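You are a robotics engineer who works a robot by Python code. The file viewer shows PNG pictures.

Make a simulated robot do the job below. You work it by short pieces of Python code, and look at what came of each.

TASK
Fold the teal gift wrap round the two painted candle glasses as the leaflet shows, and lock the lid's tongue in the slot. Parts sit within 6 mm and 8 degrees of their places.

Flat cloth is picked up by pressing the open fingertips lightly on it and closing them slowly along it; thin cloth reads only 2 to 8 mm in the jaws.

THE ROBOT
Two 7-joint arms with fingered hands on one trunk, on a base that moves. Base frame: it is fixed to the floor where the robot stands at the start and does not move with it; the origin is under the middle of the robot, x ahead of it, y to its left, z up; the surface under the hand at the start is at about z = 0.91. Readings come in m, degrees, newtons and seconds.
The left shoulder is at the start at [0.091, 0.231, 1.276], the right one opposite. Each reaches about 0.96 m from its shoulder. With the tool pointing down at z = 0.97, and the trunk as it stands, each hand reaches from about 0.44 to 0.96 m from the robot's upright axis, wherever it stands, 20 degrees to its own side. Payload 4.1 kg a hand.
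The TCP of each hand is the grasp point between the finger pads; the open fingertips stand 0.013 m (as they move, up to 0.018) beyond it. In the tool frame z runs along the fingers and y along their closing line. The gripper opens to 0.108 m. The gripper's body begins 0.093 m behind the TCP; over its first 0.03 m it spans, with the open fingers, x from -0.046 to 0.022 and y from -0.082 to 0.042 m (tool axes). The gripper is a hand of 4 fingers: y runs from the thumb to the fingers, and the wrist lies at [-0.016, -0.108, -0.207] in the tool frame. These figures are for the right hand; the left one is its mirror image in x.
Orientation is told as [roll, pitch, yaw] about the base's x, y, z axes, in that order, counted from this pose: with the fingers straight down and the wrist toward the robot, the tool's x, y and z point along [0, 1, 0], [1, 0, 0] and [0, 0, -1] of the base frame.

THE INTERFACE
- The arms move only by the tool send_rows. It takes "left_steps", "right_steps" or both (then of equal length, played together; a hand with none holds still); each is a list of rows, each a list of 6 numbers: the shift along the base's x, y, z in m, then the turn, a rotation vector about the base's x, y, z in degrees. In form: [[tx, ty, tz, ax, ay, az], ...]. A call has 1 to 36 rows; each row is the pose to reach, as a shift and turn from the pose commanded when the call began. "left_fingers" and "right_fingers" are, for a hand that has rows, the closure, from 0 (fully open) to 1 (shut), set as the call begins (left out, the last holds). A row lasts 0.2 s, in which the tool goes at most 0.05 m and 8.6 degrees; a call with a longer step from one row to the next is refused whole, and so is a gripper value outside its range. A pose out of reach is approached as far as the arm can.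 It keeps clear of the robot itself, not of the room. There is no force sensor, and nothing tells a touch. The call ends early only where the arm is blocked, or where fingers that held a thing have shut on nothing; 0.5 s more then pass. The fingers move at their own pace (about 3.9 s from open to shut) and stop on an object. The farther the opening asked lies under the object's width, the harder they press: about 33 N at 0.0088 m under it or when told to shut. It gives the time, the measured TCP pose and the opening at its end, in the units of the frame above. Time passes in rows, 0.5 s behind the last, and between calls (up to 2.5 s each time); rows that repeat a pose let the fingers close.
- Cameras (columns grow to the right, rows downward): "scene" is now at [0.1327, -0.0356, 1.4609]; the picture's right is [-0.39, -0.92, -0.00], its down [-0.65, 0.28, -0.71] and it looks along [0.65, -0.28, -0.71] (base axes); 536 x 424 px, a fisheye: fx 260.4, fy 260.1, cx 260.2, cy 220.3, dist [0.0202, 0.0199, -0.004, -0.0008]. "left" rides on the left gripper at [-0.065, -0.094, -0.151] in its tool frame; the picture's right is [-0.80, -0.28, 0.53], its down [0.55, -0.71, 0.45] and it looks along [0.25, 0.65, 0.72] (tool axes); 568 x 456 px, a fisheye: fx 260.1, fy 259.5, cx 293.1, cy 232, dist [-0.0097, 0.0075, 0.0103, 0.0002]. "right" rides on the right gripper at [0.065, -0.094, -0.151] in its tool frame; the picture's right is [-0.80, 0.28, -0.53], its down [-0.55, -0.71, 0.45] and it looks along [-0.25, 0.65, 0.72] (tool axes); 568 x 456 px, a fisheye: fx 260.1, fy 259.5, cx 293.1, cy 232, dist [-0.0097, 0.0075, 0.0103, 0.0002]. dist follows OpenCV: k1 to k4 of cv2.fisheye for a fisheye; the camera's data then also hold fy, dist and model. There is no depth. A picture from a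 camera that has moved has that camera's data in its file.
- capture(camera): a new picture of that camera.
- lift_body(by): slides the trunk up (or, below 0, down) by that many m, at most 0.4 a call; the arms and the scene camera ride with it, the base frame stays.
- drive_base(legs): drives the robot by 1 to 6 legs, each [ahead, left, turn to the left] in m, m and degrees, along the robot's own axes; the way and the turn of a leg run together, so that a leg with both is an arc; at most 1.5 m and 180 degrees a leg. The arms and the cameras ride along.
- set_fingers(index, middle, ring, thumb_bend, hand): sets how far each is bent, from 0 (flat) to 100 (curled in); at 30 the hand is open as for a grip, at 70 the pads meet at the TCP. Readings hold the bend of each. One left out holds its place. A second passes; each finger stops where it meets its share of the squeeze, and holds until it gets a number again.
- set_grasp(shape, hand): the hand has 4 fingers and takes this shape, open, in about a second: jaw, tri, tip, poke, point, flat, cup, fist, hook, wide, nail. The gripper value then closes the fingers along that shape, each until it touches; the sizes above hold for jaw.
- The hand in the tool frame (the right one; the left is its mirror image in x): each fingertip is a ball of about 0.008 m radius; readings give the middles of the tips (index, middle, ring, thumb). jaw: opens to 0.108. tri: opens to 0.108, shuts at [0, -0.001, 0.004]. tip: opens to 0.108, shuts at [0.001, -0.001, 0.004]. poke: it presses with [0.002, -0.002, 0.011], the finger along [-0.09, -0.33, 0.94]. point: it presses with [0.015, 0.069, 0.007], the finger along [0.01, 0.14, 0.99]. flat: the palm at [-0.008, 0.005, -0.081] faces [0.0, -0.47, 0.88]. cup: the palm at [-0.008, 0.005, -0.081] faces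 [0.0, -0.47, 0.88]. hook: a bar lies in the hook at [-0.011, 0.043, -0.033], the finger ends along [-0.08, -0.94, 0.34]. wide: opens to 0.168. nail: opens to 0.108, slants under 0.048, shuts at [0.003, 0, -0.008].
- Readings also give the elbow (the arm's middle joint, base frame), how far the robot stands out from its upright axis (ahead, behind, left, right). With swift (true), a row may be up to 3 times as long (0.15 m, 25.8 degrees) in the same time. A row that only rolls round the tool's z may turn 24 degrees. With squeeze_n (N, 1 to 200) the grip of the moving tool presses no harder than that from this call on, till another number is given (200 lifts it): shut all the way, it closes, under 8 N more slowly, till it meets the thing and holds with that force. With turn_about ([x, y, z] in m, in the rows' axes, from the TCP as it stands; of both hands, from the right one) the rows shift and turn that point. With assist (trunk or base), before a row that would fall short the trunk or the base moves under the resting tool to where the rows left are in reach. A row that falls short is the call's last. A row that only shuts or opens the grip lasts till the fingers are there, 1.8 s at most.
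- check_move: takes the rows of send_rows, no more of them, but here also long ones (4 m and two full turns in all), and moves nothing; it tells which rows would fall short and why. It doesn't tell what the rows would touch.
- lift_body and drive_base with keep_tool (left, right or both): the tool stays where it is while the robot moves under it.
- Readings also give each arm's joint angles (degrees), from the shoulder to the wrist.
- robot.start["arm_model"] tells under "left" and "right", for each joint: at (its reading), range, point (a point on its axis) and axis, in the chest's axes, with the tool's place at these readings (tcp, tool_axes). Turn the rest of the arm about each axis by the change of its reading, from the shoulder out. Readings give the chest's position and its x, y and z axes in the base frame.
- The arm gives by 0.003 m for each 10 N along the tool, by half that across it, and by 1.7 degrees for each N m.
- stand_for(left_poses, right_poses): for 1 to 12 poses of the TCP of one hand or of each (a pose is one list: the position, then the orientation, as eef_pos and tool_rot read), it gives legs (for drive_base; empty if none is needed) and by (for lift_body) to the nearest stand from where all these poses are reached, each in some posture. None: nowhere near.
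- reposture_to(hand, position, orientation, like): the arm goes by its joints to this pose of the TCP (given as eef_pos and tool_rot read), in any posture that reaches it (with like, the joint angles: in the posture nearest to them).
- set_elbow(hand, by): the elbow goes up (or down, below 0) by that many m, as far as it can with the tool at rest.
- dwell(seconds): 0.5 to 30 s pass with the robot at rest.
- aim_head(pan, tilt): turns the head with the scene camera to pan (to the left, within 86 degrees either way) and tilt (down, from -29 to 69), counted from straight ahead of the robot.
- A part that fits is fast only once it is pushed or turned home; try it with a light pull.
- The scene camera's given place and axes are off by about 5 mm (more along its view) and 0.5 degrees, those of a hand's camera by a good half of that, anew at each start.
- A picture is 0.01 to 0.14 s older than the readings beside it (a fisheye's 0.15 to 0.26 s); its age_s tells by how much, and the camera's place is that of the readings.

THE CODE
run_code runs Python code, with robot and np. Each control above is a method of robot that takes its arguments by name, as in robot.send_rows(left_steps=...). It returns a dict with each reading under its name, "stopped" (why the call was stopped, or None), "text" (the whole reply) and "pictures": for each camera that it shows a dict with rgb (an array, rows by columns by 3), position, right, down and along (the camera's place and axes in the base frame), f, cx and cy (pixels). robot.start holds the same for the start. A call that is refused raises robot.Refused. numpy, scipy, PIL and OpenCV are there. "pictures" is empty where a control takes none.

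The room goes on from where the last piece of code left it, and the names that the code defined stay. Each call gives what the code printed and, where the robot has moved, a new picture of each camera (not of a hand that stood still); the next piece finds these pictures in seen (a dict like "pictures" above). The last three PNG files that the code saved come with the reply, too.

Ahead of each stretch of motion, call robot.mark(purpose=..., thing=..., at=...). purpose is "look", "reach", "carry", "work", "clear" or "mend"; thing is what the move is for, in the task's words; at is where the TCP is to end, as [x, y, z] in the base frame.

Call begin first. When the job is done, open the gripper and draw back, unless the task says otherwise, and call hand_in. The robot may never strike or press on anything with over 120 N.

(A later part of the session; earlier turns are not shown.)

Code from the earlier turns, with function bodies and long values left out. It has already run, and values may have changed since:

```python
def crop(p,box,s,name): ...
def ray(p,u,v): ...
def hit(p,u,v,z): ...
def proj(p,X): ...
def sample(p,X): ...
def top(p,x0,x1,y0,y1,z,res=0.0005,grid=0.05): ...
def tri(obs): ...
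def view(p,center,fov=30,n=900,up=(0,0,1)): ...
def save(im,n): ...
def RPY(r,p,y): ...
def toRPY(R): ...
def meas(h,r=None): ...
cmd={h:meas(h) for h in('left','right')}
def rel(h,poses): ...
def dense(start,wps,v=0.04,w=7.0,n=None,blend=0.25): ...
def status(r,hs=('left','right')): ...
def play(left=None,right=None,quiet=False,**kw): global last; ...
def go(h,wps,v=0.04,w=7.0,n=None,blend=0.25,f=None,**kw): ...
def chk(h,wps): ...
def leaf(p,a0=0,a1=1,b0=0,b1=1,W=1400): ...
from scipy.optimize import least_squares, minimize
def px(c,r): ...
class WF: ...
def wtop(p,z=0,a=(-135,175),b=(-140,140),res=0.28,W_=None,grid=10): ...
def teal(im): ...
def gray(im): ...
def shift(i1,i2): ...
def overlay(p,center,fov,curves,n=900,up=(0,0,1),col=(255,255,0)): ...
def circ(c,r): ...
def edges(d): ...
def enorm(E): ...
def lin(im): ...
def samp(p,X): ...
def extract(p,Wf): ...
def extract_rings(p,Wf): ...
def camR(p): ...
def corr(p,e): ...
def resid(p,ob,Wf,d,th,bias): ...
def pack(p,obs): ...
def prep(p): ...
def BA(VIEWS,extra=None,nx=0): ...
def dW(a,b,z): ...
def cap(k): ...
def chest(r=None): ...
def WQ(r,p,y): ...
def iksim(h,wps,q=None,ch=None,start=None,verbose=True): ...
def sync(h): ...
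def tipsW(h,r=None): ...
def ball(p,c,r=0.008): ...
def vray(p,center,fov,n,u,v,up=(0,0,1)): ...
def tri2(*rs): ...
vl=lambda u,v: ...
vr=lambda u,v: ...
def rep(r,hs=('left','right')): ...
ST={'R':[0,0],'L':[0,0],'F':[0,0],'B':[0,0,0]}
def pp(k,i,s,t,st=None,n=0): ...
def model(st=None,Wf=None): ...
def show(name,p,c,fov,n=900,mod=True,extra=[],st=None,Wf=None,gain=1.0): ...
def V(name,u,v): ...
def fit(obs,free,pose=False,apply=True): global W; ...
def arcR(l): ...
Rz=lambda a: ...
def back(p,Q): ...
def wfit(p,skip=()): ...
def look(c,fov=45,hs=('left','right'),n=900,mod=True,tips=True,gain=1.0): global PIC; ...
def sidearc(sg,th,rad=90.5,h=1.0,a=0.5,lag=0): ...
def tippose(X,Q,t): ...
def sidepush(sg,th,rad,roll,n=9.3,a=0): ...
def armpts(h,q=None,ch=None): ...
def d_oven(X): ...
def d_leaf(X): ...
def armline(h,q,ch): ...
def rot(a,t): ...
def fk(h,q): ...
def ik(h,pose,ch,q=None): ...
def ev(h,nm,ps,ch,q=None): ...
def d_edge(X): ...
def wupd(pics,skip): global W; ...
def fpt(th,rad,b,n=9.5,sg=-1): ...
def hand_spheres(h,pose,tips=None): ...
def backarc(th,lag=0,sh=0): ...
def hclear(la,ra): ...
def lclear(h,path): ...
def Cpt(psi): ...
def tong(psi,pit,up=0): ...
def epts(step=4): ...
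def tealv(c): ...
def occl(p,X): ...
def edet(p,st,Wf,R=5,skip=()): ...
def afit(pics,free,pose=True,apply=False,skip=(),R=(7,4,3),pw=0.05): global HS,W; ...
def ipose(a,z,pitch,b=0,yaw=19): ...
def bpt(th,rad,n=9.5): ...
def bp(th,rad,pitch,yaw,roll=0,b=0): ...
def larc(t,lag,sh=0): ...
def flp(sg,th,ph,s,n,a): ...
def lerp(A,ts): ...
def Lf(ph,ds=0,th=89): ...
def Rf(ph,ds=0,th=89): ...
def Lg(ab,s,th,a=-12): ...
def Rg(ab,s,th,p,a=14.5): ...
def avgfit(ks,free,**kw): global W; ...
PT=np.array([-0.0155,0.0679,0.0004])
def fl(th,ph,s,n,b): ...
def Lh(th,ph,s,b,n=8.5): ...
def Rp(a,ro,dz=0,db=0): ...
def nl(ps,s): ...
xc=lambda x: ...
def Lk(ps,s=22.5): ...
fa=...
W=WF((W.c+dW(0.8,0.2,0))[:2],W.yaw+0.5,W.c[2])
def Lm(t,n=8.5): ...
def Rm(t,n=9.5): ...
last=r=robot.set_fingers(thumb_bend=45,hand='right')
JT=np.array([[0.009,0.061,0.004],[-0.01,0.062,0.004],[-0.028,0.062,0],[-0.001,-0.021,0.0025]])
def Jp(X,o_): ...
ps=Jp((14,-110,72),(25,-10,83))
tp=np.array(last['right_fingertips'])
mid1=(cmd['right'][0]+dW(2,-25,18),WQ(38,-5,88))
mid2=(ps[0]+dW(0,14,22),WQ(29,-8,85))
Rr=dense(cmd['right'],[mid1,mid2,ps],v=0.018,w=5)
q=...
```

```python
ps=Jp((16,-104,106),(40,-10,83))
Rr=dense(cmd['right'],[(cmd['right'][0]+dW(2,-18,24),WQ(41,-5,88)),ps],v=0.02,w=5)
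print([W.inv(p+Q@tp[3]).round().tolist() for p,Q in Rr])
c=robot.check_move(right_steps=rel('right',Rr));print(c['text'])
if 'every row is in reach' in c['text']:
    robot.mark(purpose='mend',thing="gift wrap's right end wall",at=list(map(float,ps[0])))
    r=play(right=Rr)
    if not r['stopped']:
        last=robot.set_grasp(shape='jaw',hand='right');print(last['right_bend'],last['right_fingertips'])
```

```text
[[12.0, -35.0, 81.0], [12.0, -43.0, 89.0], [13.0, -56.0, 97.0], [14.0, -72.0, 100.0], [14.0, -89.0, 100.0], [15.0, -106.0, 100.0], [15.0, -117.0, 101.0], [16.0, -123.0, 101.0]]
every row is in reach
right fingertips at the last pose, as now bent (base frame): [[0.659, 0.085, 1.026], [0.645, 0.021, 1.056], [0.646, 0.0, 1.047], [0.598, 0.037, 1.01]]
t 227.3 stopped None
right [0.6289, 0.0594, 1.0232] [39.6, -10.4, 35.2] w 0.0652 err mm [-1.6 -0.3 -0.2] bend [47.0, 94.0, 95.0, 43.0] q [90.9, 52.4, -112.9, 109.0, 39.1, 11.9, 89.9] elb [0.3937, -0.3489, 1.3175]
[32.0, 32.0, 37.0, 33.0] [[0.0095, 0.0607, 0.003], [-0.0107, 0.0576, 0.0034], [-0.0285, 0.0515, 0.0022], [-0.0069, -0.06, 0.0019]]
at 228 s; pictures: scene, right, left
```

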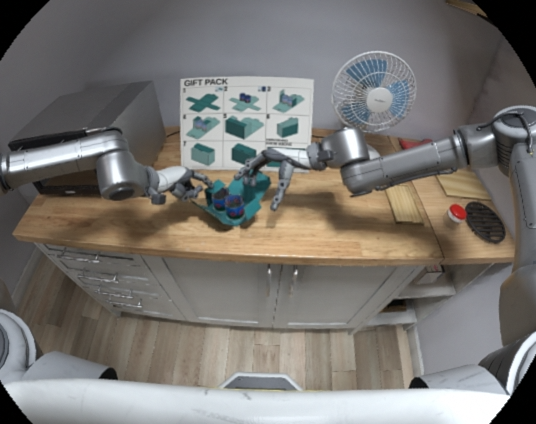

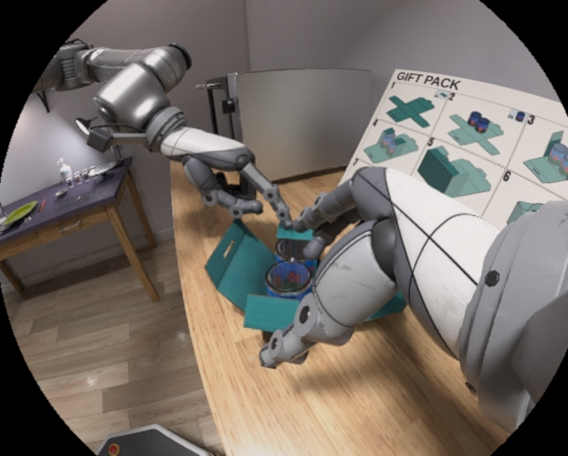

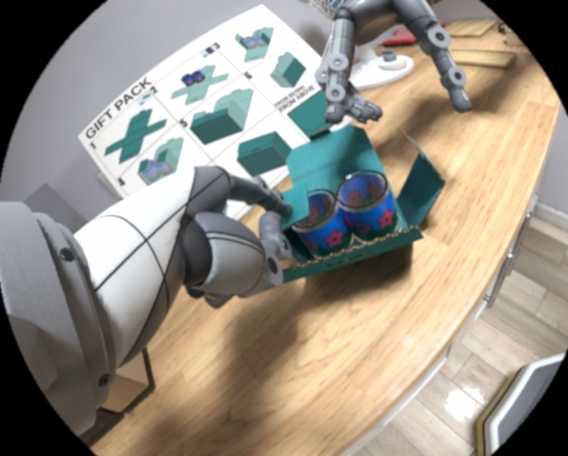

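```python
JT=np.array([[0.009,0.044,0.004],[-0.01,0.044,0.004],[-0.028,0.044,0],[-0.004,-0.044,0.0025]])
ps=Jp((16,-112,70),(38,-16,84))
Rr=dense(cmd['right'],[Jp((16,-122,84),(39,-13,84)),ps],n=8)
c=robot.check_move(right_steps=rel('right',Rr));print(c['text'])
if 'every row is in reach' in c['text']:
    r=play(right=Rr,right_fingers=0.335);print(r['right_fingertips'])
    if not r['stopped']:
        last=r=robot.set_fingers(ring=43,hand='right');print(last['right_bend'],last['right_fingertips'],W.inv(tipsW('right')).round(1))
    ST.update(L=[92,80],R=[56,59])
    look((0,-30,60),55,hs=('left','right'),gain=1.2)
    for k in PIC: print(k,end=' ');afit([PIC[k]],fa[:4],R=(5,3,2.5))
```

```text
every row is in reach
right fingertips at the last pose, as now bent (base frame): [[0.68, 0.111, 1.017], [0.691, 0.101, 1.005], [0.698, 0.087, 0.994], [0.596, 0.032, 0.974]]
t 230.4 stopped None
right [0.6396, 0.0698, 0.9959] [38.0, -16.2, 36.4] w 0.0723 err mm [-0.1  0.9 -1.8] bend [43.0, 43.0, 43.0, 43.0] q [80.8, 50.9, -104.0, 106.5, 36.7, 9.4, 82.3] elb [0.3891, -0.3593, 1.2581]
[[0.0094, 0.0442, 0.0045], [-0.01, 0.0434, 0.0042], [-0.0282, 0.0437, 0.0003], [-0.0051, -0.0442, 0.0024]]
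[43.0, 43.0, 43.0, 43.0] [[0.0094, 0.0442, 0.0045], [-0.01, 0.0434, 0.0042], [-0.0282, 0.0437, 0.0003], [-0.0051, -0.0442, 0.0024]] [[  12.   -27.8   99.4]
 [  27.6  -26.9   87.9]
 [  44.5  -26.    80.2]
 [  16.3 -111.5   67.6]]
left {'L0': 94.3, 'L1': 71.3, 'R0': 58.9, 'R1': 59.0} [-0.7  0.2 -0.5] mad 0.44 {'R0': 22, 'L0': 4, 'L1': 9, 'F1': 25, 'B0': 9, 'B1': 9}
right {'L0': 93.3, 'L1': 77.8, 'R0': 55.6, 'R1': 59.4} [-0.9  0.8 -0.2] mad 0.22 {'R0': 16, 'R1': 11, 'L0': 2, 'L1': 9, 'F0': 25, 'F1': 28}
at 231 s; pictures: scene, right, a.png, b.png
```

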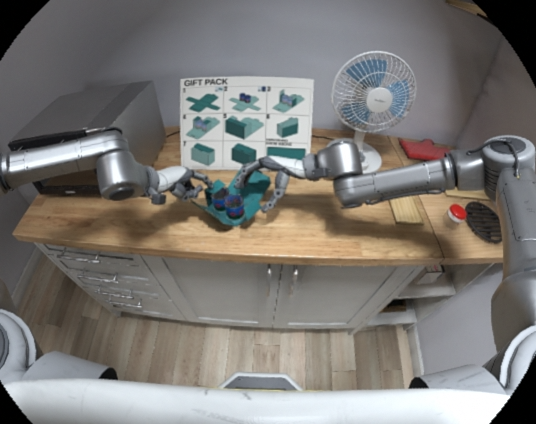

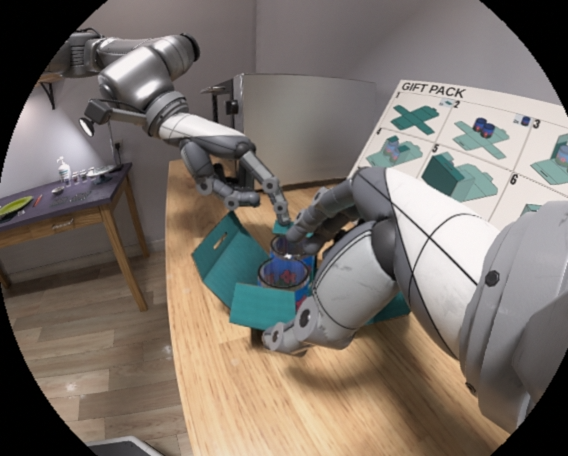

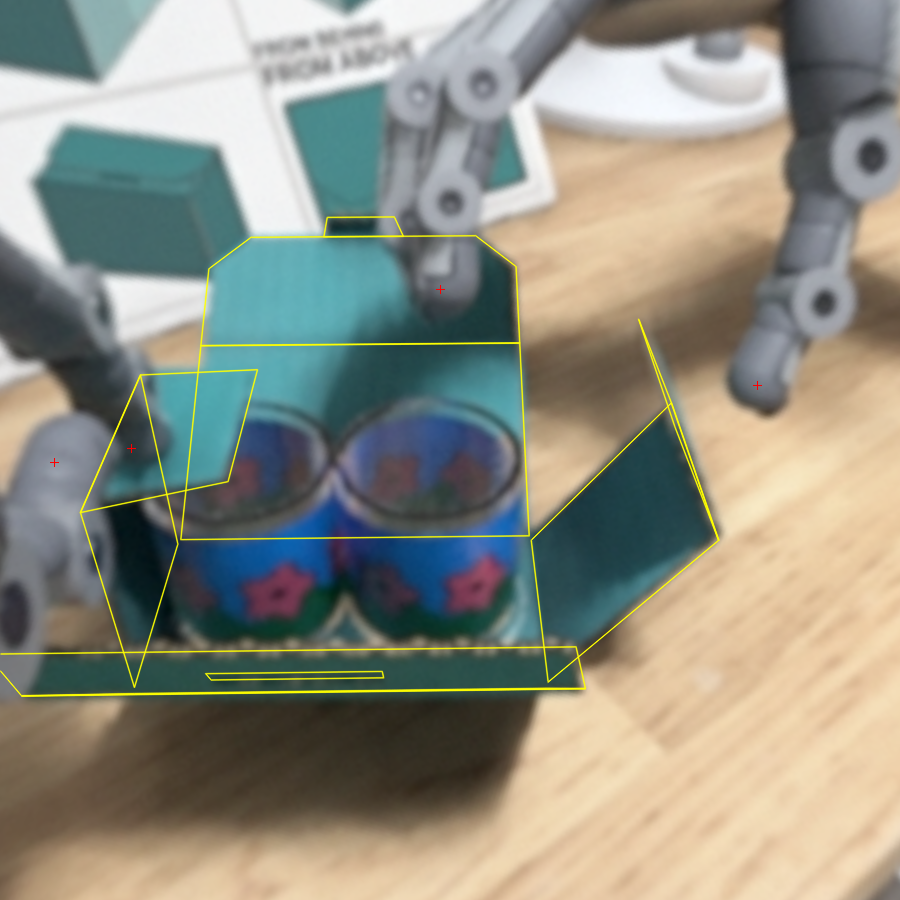

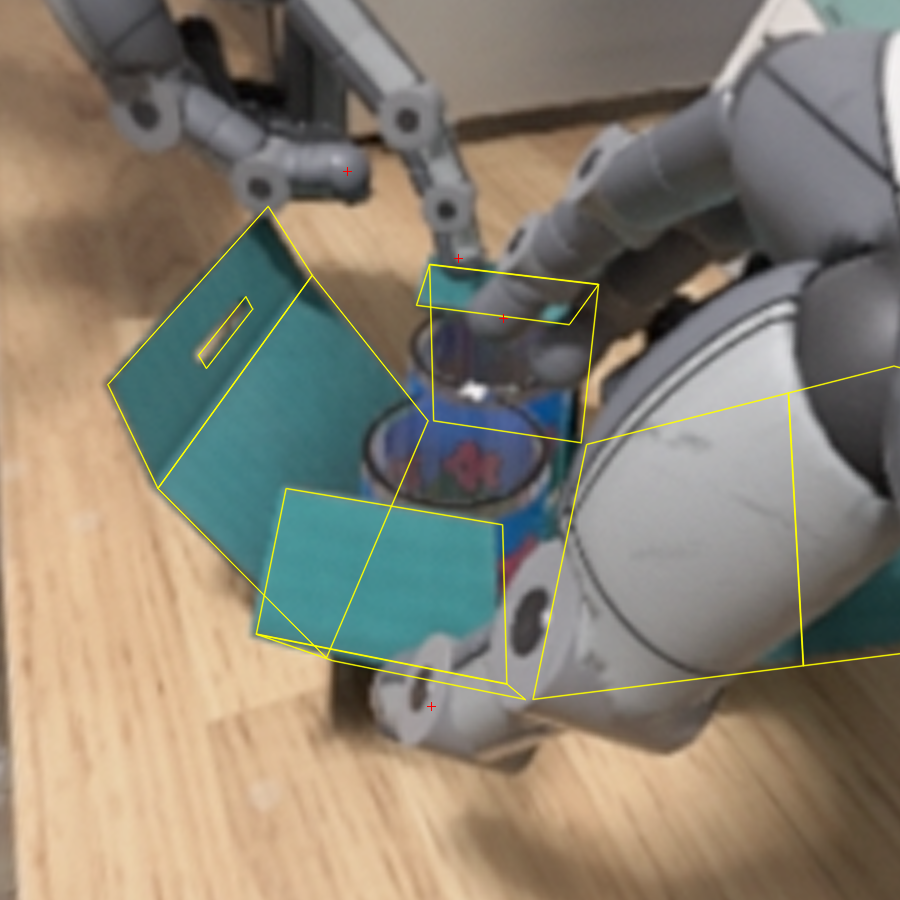

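```python
W=WF((W.c+dW(-0.5,0.3,0))[:2],W.yaw-0.3,W.c[2])
JT=np.array(last['right_fingertips'])
def J2(th,ia,iz,roll):
    def f_(x):
        ps=Jp(th,(roll,x[0],x[1]));i=W.inv(ps[0]+ps[1]@JT[0]);return [i[0]-ia,i[2]-iz]
    x=least_squares(f_,[0,84]).x;return Jp(th,(roll,x[0],x[1]))
wr=[J2((15.5,-100,69.5),14,100,38),J2((15.5,-88,74.5),16,100,37),J2((15.5,-72,78.5),18,98,36),J2((15.5,-57,80),20,92,35),J2((15.5,-46,80),21,87,34),J2((15.5,-42,79),21,84,33)]
Rr=dense(cmd['right'],wr,v=0.007,w=3,blend=0.15)
for ps in Rr[-5:]: print([W.inv(ps[0]+ps[1]@t).round().tolist() for t in JT],toRPY(W.R.T@ps[1]).round())
c=robot.check_move(right_steps=rel('right',Rr));print(c['text'],len(Rr))
if 'every row is in reach' in c['text']:
    robot.mark(purpose='work',thing="gift wrap's right end wall and dust flap",at=list(map(float,Rr[-1][0])))
    r=play(right=Rr);rep(r);print(W.inv(tipsW('right')).round(1));ST.update(L=[93,78],R=[91,79])
    look((0,0,60),45,hs=('left','right','scene'),gain=1.2)
    for k in PIC: print(k,end=' ');afit([PIC[k]],fa[:4],R=(5,3,2.5))
```

```text
[[19.0, 27.0, 94.0], [35.0, 24.0, 83.0], [52.0, 22.0, 75.0], [16.0, -61.0, 80.0]] [35. -5. 79.]
[[20.0, 34.0, 91.0], [36.0, 31.0, 80.0], [53.0, 28.0, 73.0], [16.0, -55.0, 80.0]] [35. -3. 78.]
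[[21.0, 41.0, 88.0], [37.0, 37.0, 77.0], [53.0, 34.0, 70.0], [16.0, -48.0, 80.0]] [34. -1. 78.]
[[21.0, 45.0, 85.0], [37.0, 41.0, 75.0], [54.0, 38.0, 68.0], [16.0, -44.0, 79.0]] [33.  0. 78.]
[[21.0, 47.0, 84.0], [37.0, 43.0, 74.0], [54.0, 40.0, 67.0], [15.0, -42.0, 79.0]] [33.  1. 78.]
every row is in reach
right fingertips at the last pose, as now bent (base frame): [[0.728, 0.147, 0.995], [0.736, 0.133, 0.984], [0.745, 0.118, 0.978], [0.658, 0.092, 0.989]] 13
t 234.7 stopped None
right [0.6951, 0.117, 0.9939] [32.8, 0.4, 29.8] w 0.074 err mm [-0.6  1.1 -0.6] bend [43.0, 43.0, 43.0, 43.0] q [103.2, 34.4, -124.5, 96.2, 50.3, 8.6, 98.5] elb [0.4552, -0.235, 1.3618]
left TCP [-81.3  43.5  62.6] cmd [-80.6  42.8  63.8] rpy [-8.  -7.5 13.5] idx [-13.7  43.6  73.1] th [-49.7  43.5  98.4] [-15.8  66.6   0.4 -11.7  35.1 -30.1]
right TCP [20.7  2.2 82.6] cmd [21.9  1.9 83.2] rpy [32.8  0.4 77.9] idx [19.8 47.6 83.6] th [ 14.3 -41.7  78.2] [  9.4  44.2   4.5  -5.1 -44.2   2.4]
[[ 19.8  47.6  83.6]
 [ 35.7  43.3  73.4]
 [ 52.8  39.9  66.8]
 [ 14.3 -41.7  78.2]]
left {'L0': 89.6, 'L1': 81.9, 'R0': 78.0, 'R1': 100.9} [-0.1 -2.9  0.6] mad 0.38 {'R0': 2, 'R1': 3, 'L0': 4, 'L1': 9, 'F1': 22, 'B0': 6, 'B1': 2}
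right {'L0': 91.1, 'L1': 85.0, 'R0': 83.5, 'R1': 79.0} [1.3 0.9 0.3] mad 0.18 {'R0': 8, 'L0': 8, 'L1': 18, 'F0': 26, 'F1': 27, 'B0': 18, 'B1': 7}
scene {'L0': 109.7, 'L1': 32.2, 'R0': 95.7, 'R1': 62.0} [-0.4 -0.6  0.4] mad 0.17 {'R0': 9, 'R1': 3, 'L0': 9, 'L1': 12, 'F0': 16, 'B0': 25, 'B1': 16}
at 235 s; pictures: scene, right, a.png, b.png, c.png
```

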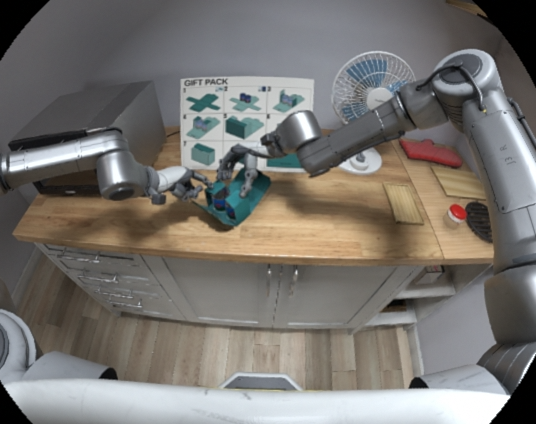

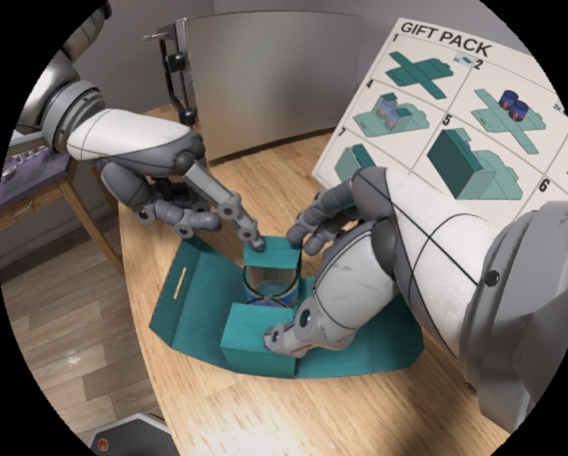

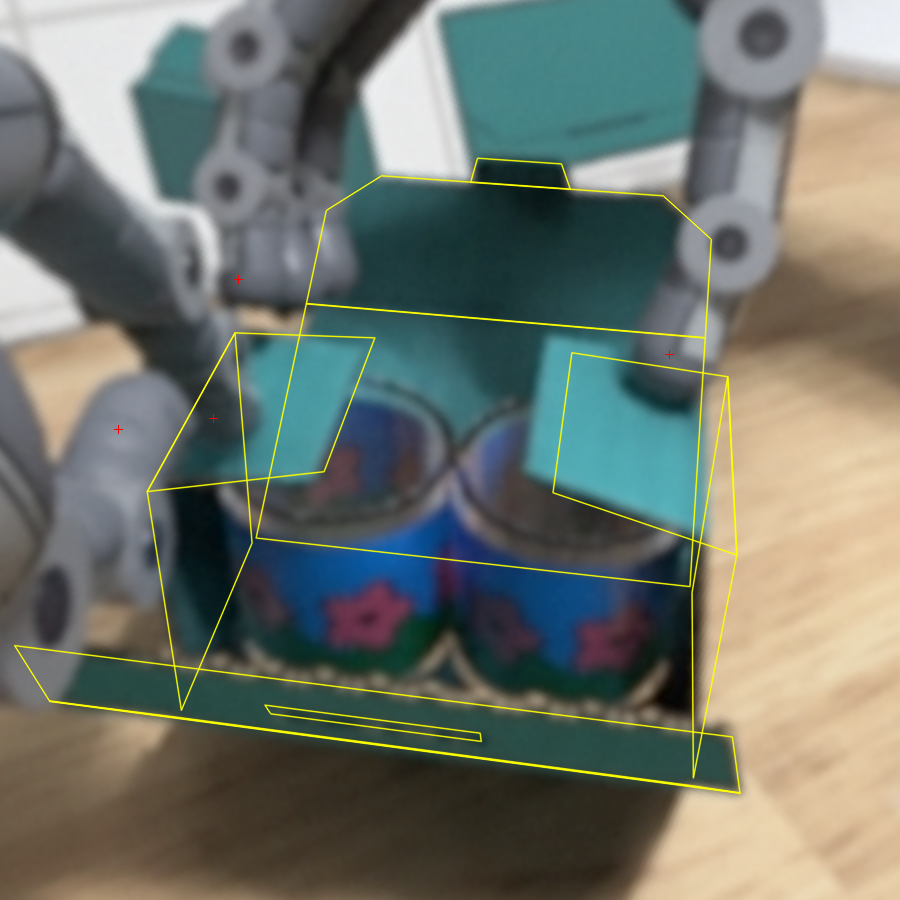

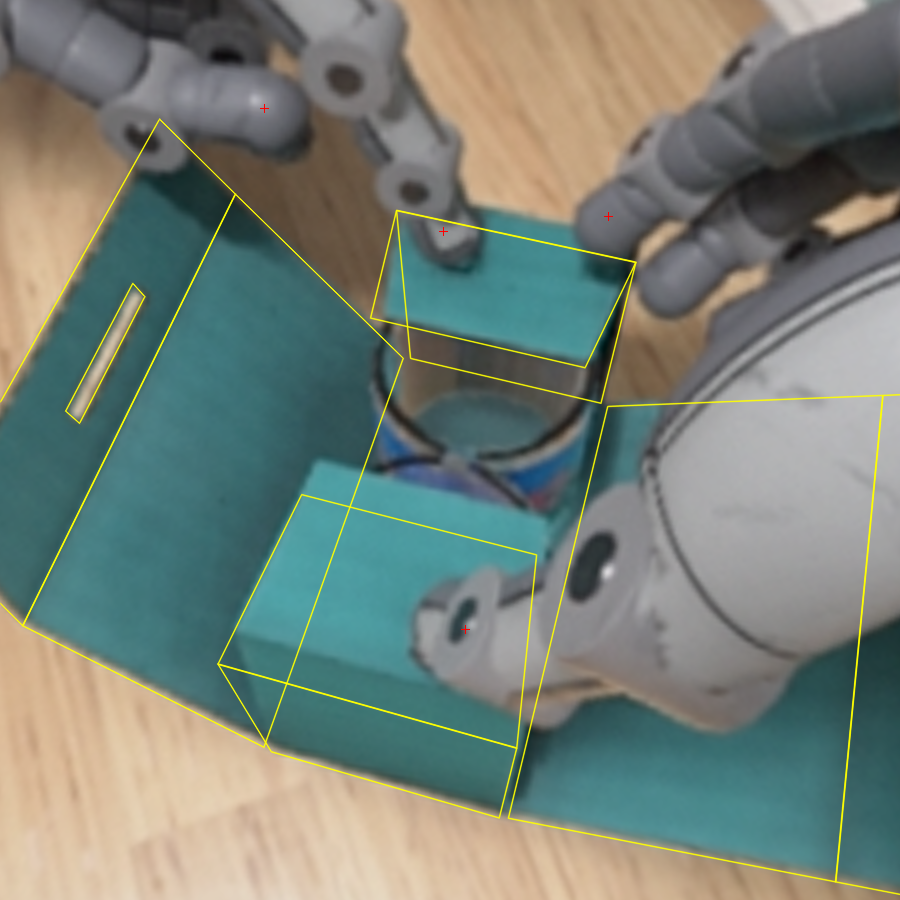

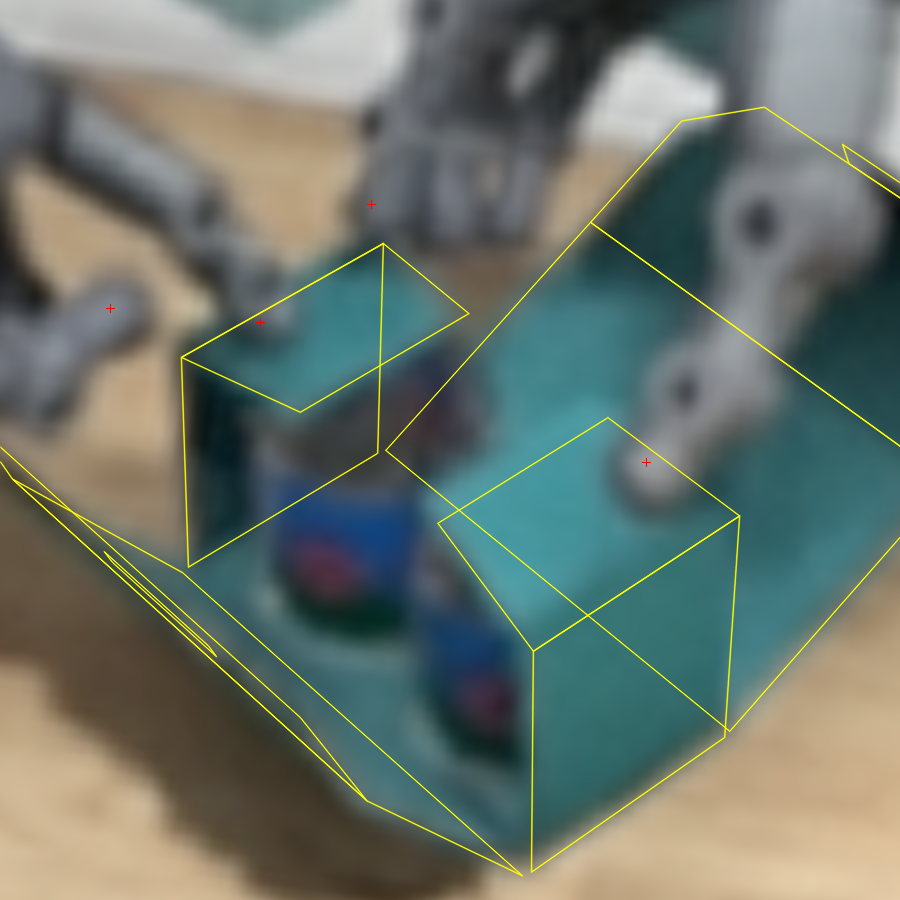

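```python
Rr=dense(cmd['right'],[J2((15.5,-45,76.2),18.7,76.5,33)],n=5)
r=play(right=Rr);rep(r);print(W.inv(tipsW('right')).round(1));ST.update(L=[91,84],R=[92,82])
look((0,0,60),45,hs=('left','right','scene'),gain=1.2)
for k in PIC: print(k,end=' ');afit([PIC[k]],fa[:4],R=(5,3,2.5))
```

```text
t 236.0 stopped None
right [0.6929, 0.1159, 0.989] [33.0, 3.5, 31.2] w 0.0738 err mm [-0.   1.  -0.3] bend [43.0, 43.0, 43.0, 43.0] q [107.3, 30.7, -131.7, 93.7, 51.2, 15.3, 102.4] elb [0.4596, -0.2044, 1.3794]
left TCP [-81.3  43.6  62.6] cmd [-80.6  42.8  63.8] rpy [-8.  -7.5 13.5] idx [-12.9  44.9  74.3] th [-49.8  43.6  98.4] [-15.   67.8  -0.8 -11.7  35.1 -30.1]
right TCP [20.  -0.2 77.7] cmd [20.7 -0.8 78.1] rpy [33.   3.5 79.3] idx [18.  45.2 76.4] th [ 14.7 -44.4  75.7] [  9.4  44.2   4.5  -5.1 -44.2   2.4]
[[ 18.   45.2  76.4]
 [ 33.9  40.7  66.1]
 [ 51.   37.4  59.5]
 [ 14.7 -44.4  75.7]]
left {'L0': 90.2, 'L1': 79.4, 'R0': 95.9, 'R1': 81.0} [ 0.  -2.3 -1.3] mad 0.42 {'R1': 6, 'L0': 4, 'L1': 6, 'F1': 24, 'B0': 3, 'B1': 1}
right {'L0': 91.3, 'L1': 79.5, 'R0': 90.9, 'R1': 70.0} [ 2.  -0.5  0.5] mad 0.23 {'R0': 10, 'R1': 7, 'L0': 3, 'L1': 15, 'F0': 27, 'F1': 27, 'B0': 17, 'B1': 6}
scene {'L0': 91.2, 'L1': 80.2, 'R0': 93.8, 'R1': 82.0} [-0.  -0.4  0. ] mad 0.17 {'R0': 10, 'L0': 5, 'L1': 10, 'F0': 16, 'B0': 24, 'B1': 16}
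at 236 s; pictures: scene, right, a.png, b.png, c.png
```

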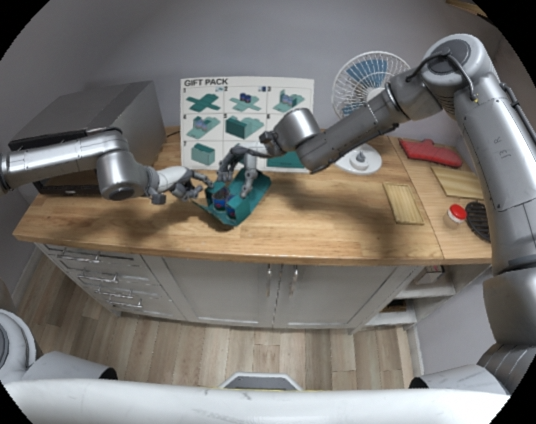

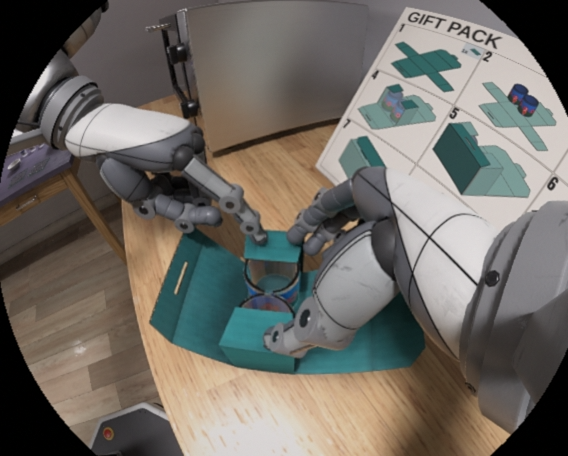

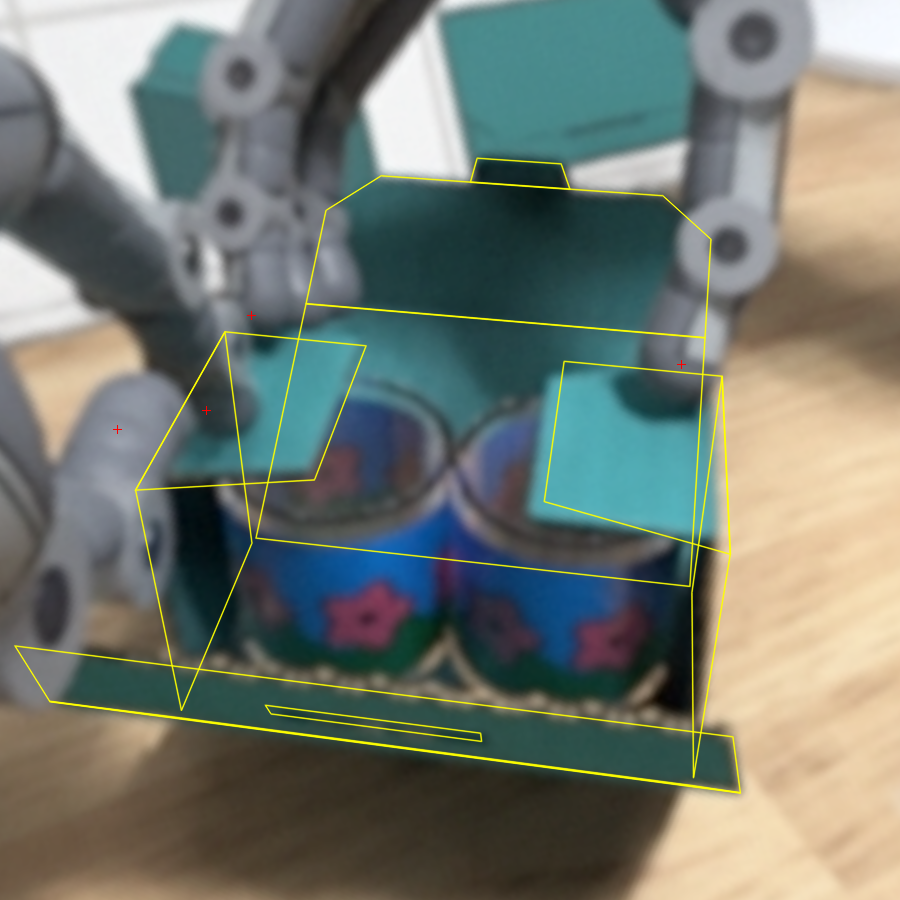

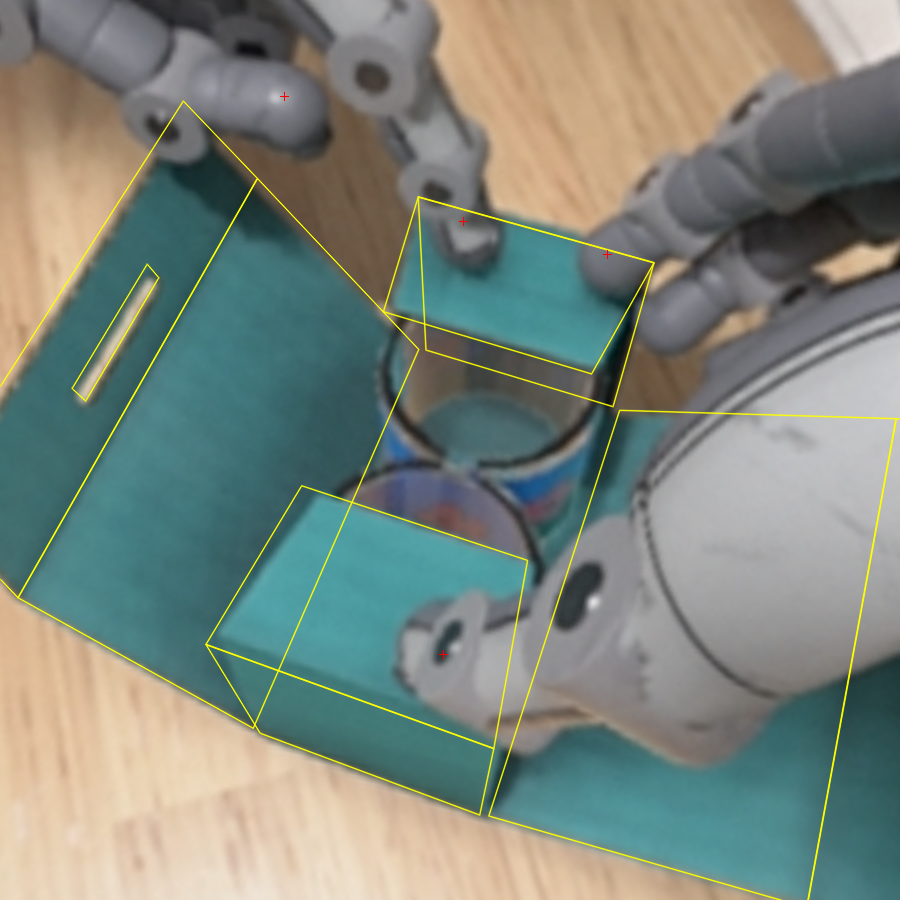

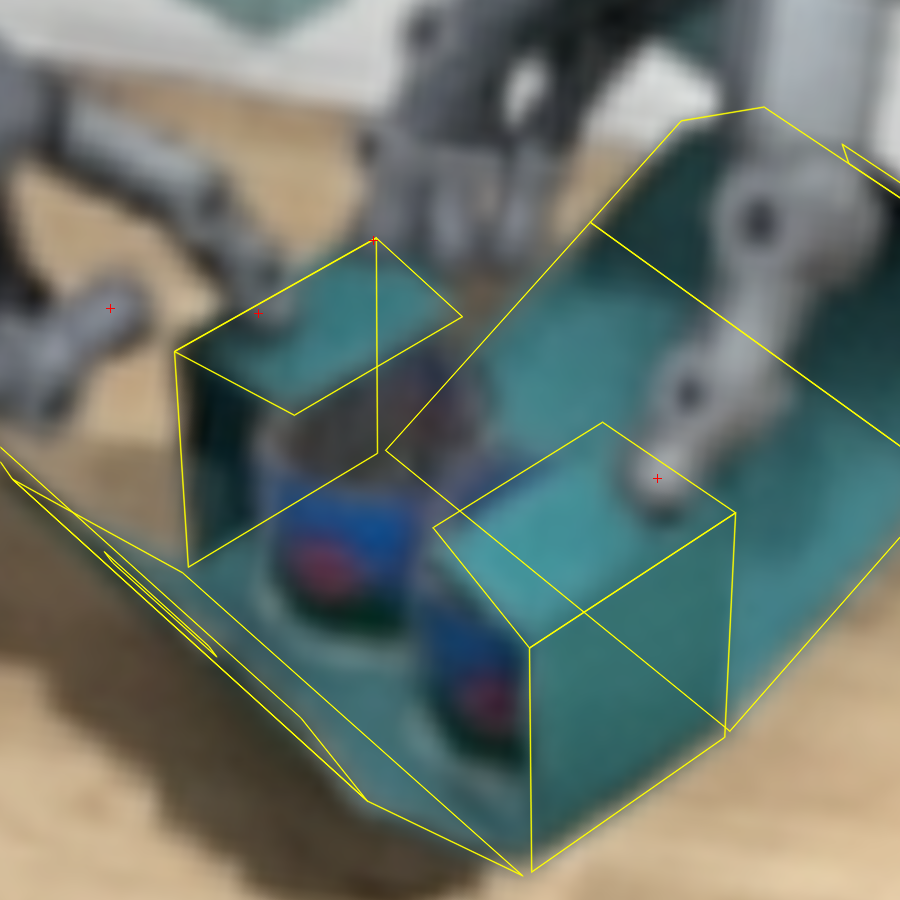

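```python
RH=J2((15.5,-46,76.2),18.2,75.6,33)
def Ln(th,ph,s,b,o_=(-8,-8,6),n=1.5):
    X=np.array(fl(th,ph,s,n,b))+[-8.3,0,6.3];return tippose(X,WQ(*o_),PT)
wl=[tippose((-20,45,98),WQ(-8,-7,12),PT),tippose((-88,46,102),WQ(-6,-9,6),PT),tippose((-97,46,81),WQ(-5,-10,5),PT)]
L=[cmd['left']]+dense(cmd['left'],wl,v=0.02,w=5,blend=0.15)
L+=lerp([L[-1],Ln(54,15,21,46,(-5,-10,5),3),Ln(66,18,21,46,(-6,-9,5)),Ln(78,21,20.5,46,(-7,-8.5,6)),Ln(89,24,20.5,46)],[0.4,1,1.5,2,2.5,3,3.45,3.8,4])
Rr=dense(cmd['right'],[RH],n=2);Rr+=[RH]*(len(L)-2)
print([W.inv(p+Q@PT).round().tolist() for p,Q in L])
c=robot.check_move(left_steps=rel('left',L),right_steps=rel('right',Rr));print(c['text'])
if 'every row is in reach' in c['text']:
    robot.mark(purpose='work',thing="gift wrap's slotted front wall",at=list(map(float,L[-1][0])))
    r=play(left=L,right=Rr);rep(r);ST.update(F=[89,24],L=[91,86],R=[92,86])
    look((0,0,60),45,hs=('left','right','scene'),gain=1.2)
    for k in PIC: print(k,end=' ');afit([PIC[k]],[('L',0),('R',0),('F',0),('F',1)],R=(5,3,2.5))
```

```text
[[-12.0, 43.0, 74.0], [-14.0, 44.0, 80.0], [-19.0, 45.0, 91.0], [-33.0, 45.0, 99.0], [-53.0, 45.0, 100.0], [-72.0, 46.0, 101.0], [-89.0, 46.0, 97.0], [-95.0, 46.0, 87.0], [-97.0, 46.0, 81.0], [-93.0, 46.0, 80.0], [-88.0, 46.0, 80.0], [-78.0, 46.0, 84.0], [-69.0, 46.0, 89.0], [-59.0, 46.0, 91.0], [-50.0, 46.0, 93.0], [-42.0, 46.0, 93.0], [-36.0, 46.0, 93.0], [-32.0, 46.0, 93.0]]
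every row is in reach
left fingertips at the last pose, as now bent (base frame): [[0.693, 0.186, 1.004], [0.654, 0.266, 1.05], [0.662, 0.282, 1.054], [0.671, 0.216, 1.027]]
right fingertips at the last pose, as now bent (base frame): [[0.724, 0.146, 0.986], [0.731, 0.132, 0.976], [0.74, 0.118, 0.97], [0.655, 0.09, 0.986]]
t 240.0 stopped None
left [0.6537, 0.2411, 0.9924] [-7.9, -8.5, -42.0] w 0.0 err mm [ 0.5 -0.8 -1.1] bend [28.0, 99.0, 100.0, 99.0] q [73.3, 81.3, -84.8, 114.5, -104.2, 26.0, -149.7] elb [0.4489, 0.6445, 1.3017]
right [0.6911, 0.1159, 0.9897] [33.1, 4.0, 31.6] w 0.074 err mm [-1.   1.4  0.8] bend [43.0, 43.0, 43.0, 43.0] q [108.4, 30.0, -133.1, 93.5, 51.1, 16.8, 103.4] elb [0.459, -0.2021, 1.3841]
left TCP [-99.4  54.2  81.1] cmd [-100.4   54.3   82.3] rpy [-7.9 -8.5  6.1] idx [-32.4  46.5  91.8] th [-68.7  50.  117.4] [-14.8  66.6   1.2 -11.7  35.1 -30.1]
right TCP [18.8 -1.5 78.4] cmd [20.5 -1.7 77.6] rpy [33.1  4.  79.7] idx [16.5 43.8 76.7] th [ 13.8 -45.8  76.7] [  9.4  44.2   4.5  -5.1 -44.2   2.4]
left {'L0': 89.6, 'R0': 89.4, 'F0': 87.5, 'F1': 16.8} [ 5.3 -0.7  0.7] mad 0.11 {'R0': 16, 'L0': 16, 'F0': 30, 'F1': 8, 'B1': 5}
right {'L0': 89.9, 'R0': 90.7, 'F0': 91.9, 'F1': 24.0} [ 0.   1.8 -0.4] mad 0.16 {'R0': 16, 'R1': 10, 'L0': 5, 'L1': 12, 'F0': 16, 'B0': 16, 'B1': 6}
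scene {'L0': 88.8, 'R0': 61.6, 'F0': 91.0, 'F1': 11.6} [ 0.3 -1.1  0.5] mad 0.17 {'R0': 7, 'L0': 16, 'L1': 7, 'F0': 17, 'F1': 8, 'B0': 23, 'B1': 11}
at 240 s; pictures: scene, left, a.png, b.png, c.png
```

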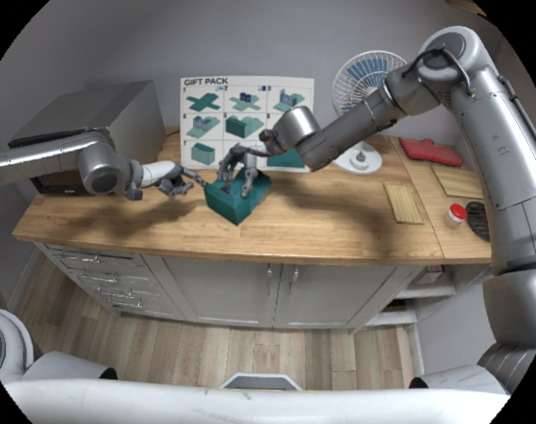

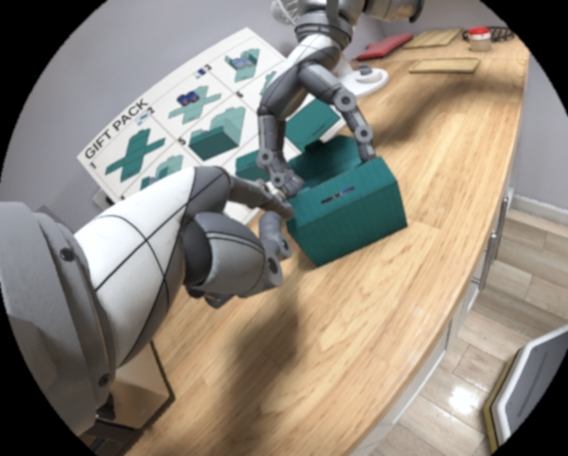

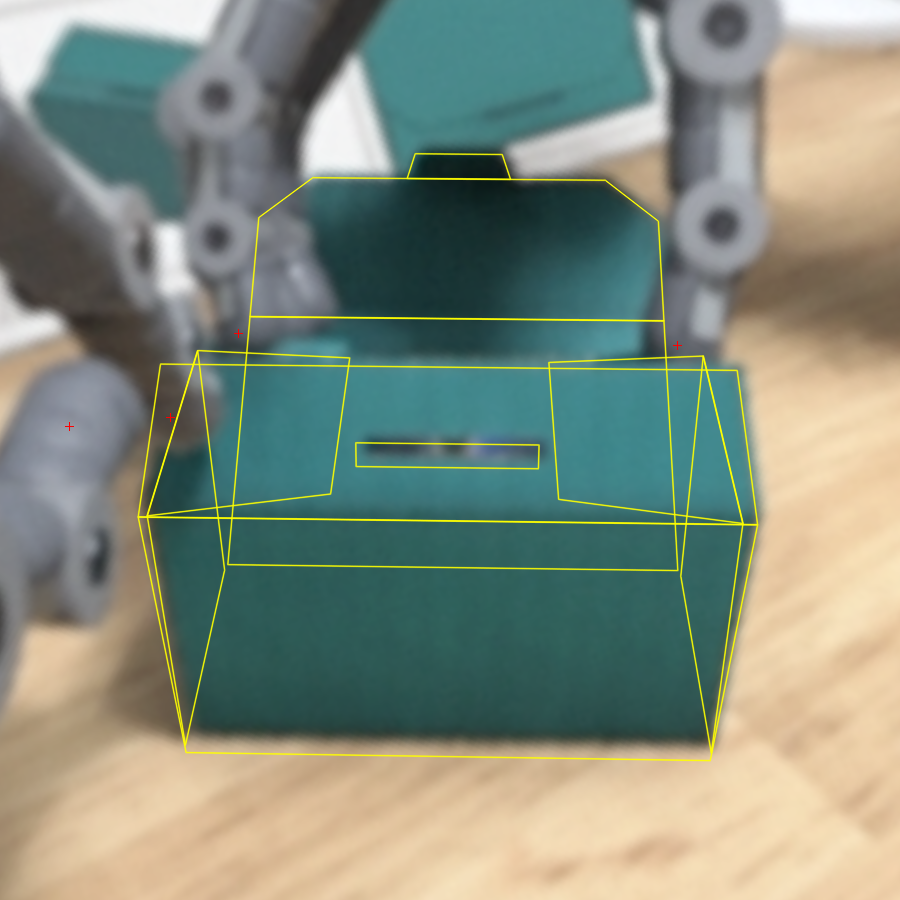

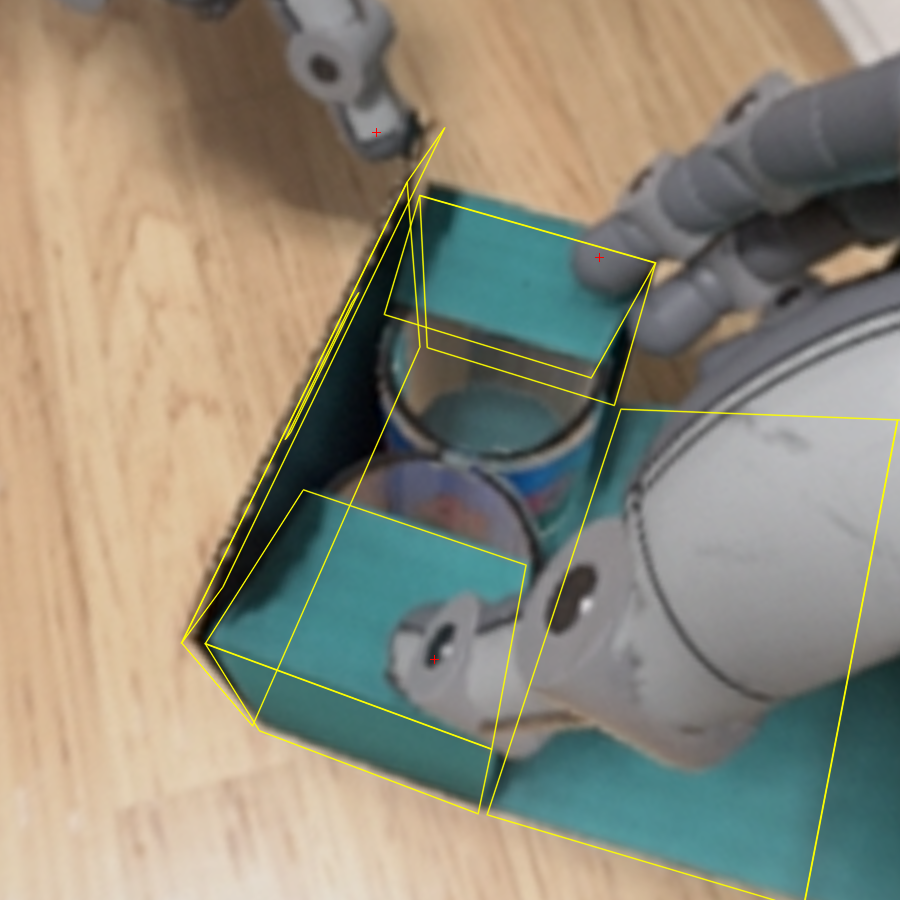

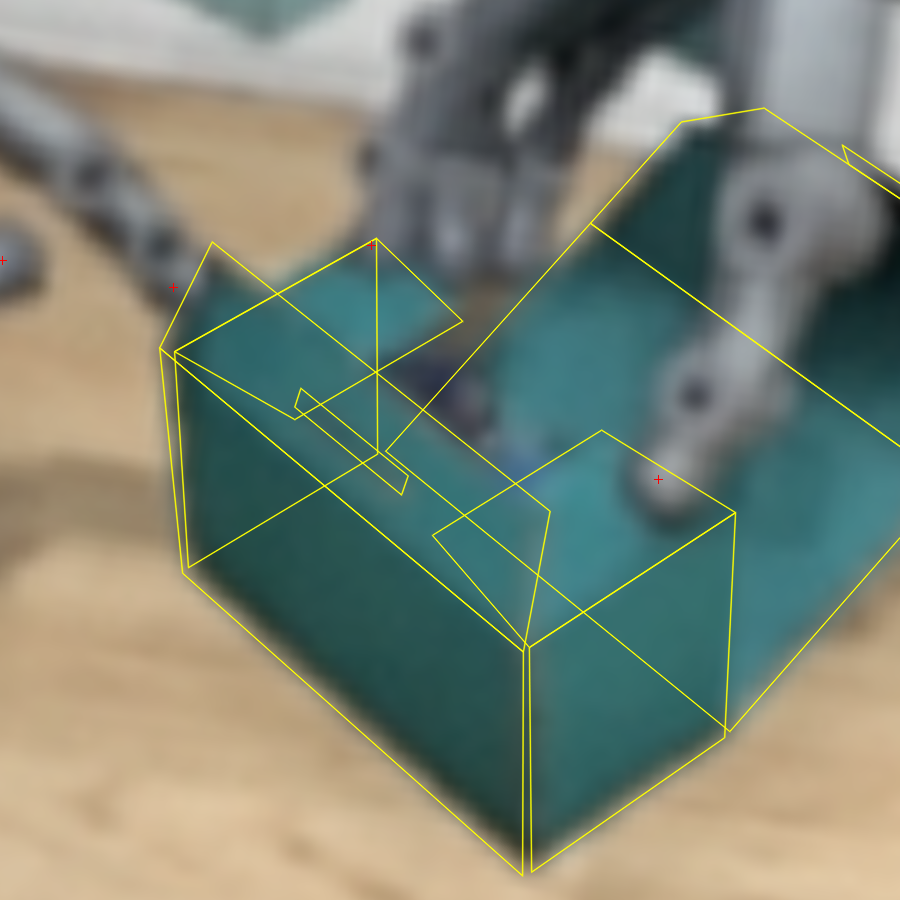

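```python
W=WF((W.c+dW(1.0,0.3,0))[:2],W.yaw,W.c[2])
L=[Ln(*x) for x in[(90.5,23,20.5,46),(91.7,26,20.3,46),(91.7,33,19.8,46.3),(91.7,41,19,46.8),(91.7,49,18,47.3),(91.7,55,17.3,47.8),(91.7,58,17,48)]]
robot.mark(purpose='work',thing="gift wrap's slotted ledge",at=list(map(float,Ln(91,88,15,50)[0])))
r=play(left=L);rep(r);print(W.inv(tipsW('right')).round(1));ST.update(F=[91.7,56],L=[90,84],R=[91,86])
look((0,0,60),45,hs=('left','right','scene'),gain=1.2)
for k in PIC: print(k,end=' ');afit([PIC[k]],[('L',0),('R',0),('F',0),('F',1)],R=(5,3,2.5))
```

```text
t 241.7 stopped None
left [0.6621, 0.235, 0.9851] [-8.0, -8.9, -42.0] w 0.0 err mm [-0.4  0.1  1.2] bend [27.0, 99.0, 100.0, 99.0] q [72.6, 79.3, -84.5, 112.7, -105.7, 25.3, -148.8] elb [0.4569, 0.6415, 1.2947]
left TCP [-90.3  56.   73.8] cmd [-89.9  56.3  72.6] rpy [-8.  -8.9  6.1] idx [-21.4  48.8  86.5] th [-59.8  51.9 110.3] [-14.7  68.8   0.  -11.7  35.1 -30.1]
right TCP [18.  -1.9 78.5] cmd [19.5 -2.  77.6] rpy [33.   4.  79.5] idx [15.8 43.4 76.8] th [ 12.8 -46.2  76.8] [  9.4  44.2   4.5  -5.1 -44.2   2.4]
[[ 15.8  43.4  76.8]
 [ 31.7  38.9  66.6]
 [ 48.8  35.6  59.9]
 [ 12.8 -46.2  76.8]]
left {'L0': 90.2, 'R0': 90.3, 'F0': 90.2, 'F1': 53.7} [ 3.6 -1.1  0.2] mad 0.09 {'R0': 16, 'L0': 16, 'F0': 32, 'F1': 8, 'B1': 8}
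right {'L0': 90.2, 'R0': 92.0, 'F0': 95.7, 'F1': 33.9} [-2.7  1.8 -1. ] mad 0.47 {'R0': 15, 'R1': 14, 'L0': 2, 'L1': 12, 'F0': 16, 'F1': 24, 'B0': 15, 'B1': 6}
scene {'L0': 90.0, 'R0': 64.0, 'F0': 92.8, 'F1': 54.7} [ 0.1 -1.5  0.1] mad 0.17 {'R0': 8, 'L0': 16, 'L1': 4, 'F0': 18, 'F1': 4, 'B0': 23, 'B1': 15}
at 242 s; pictures: scene, left, a.png, b.png, c.png
```

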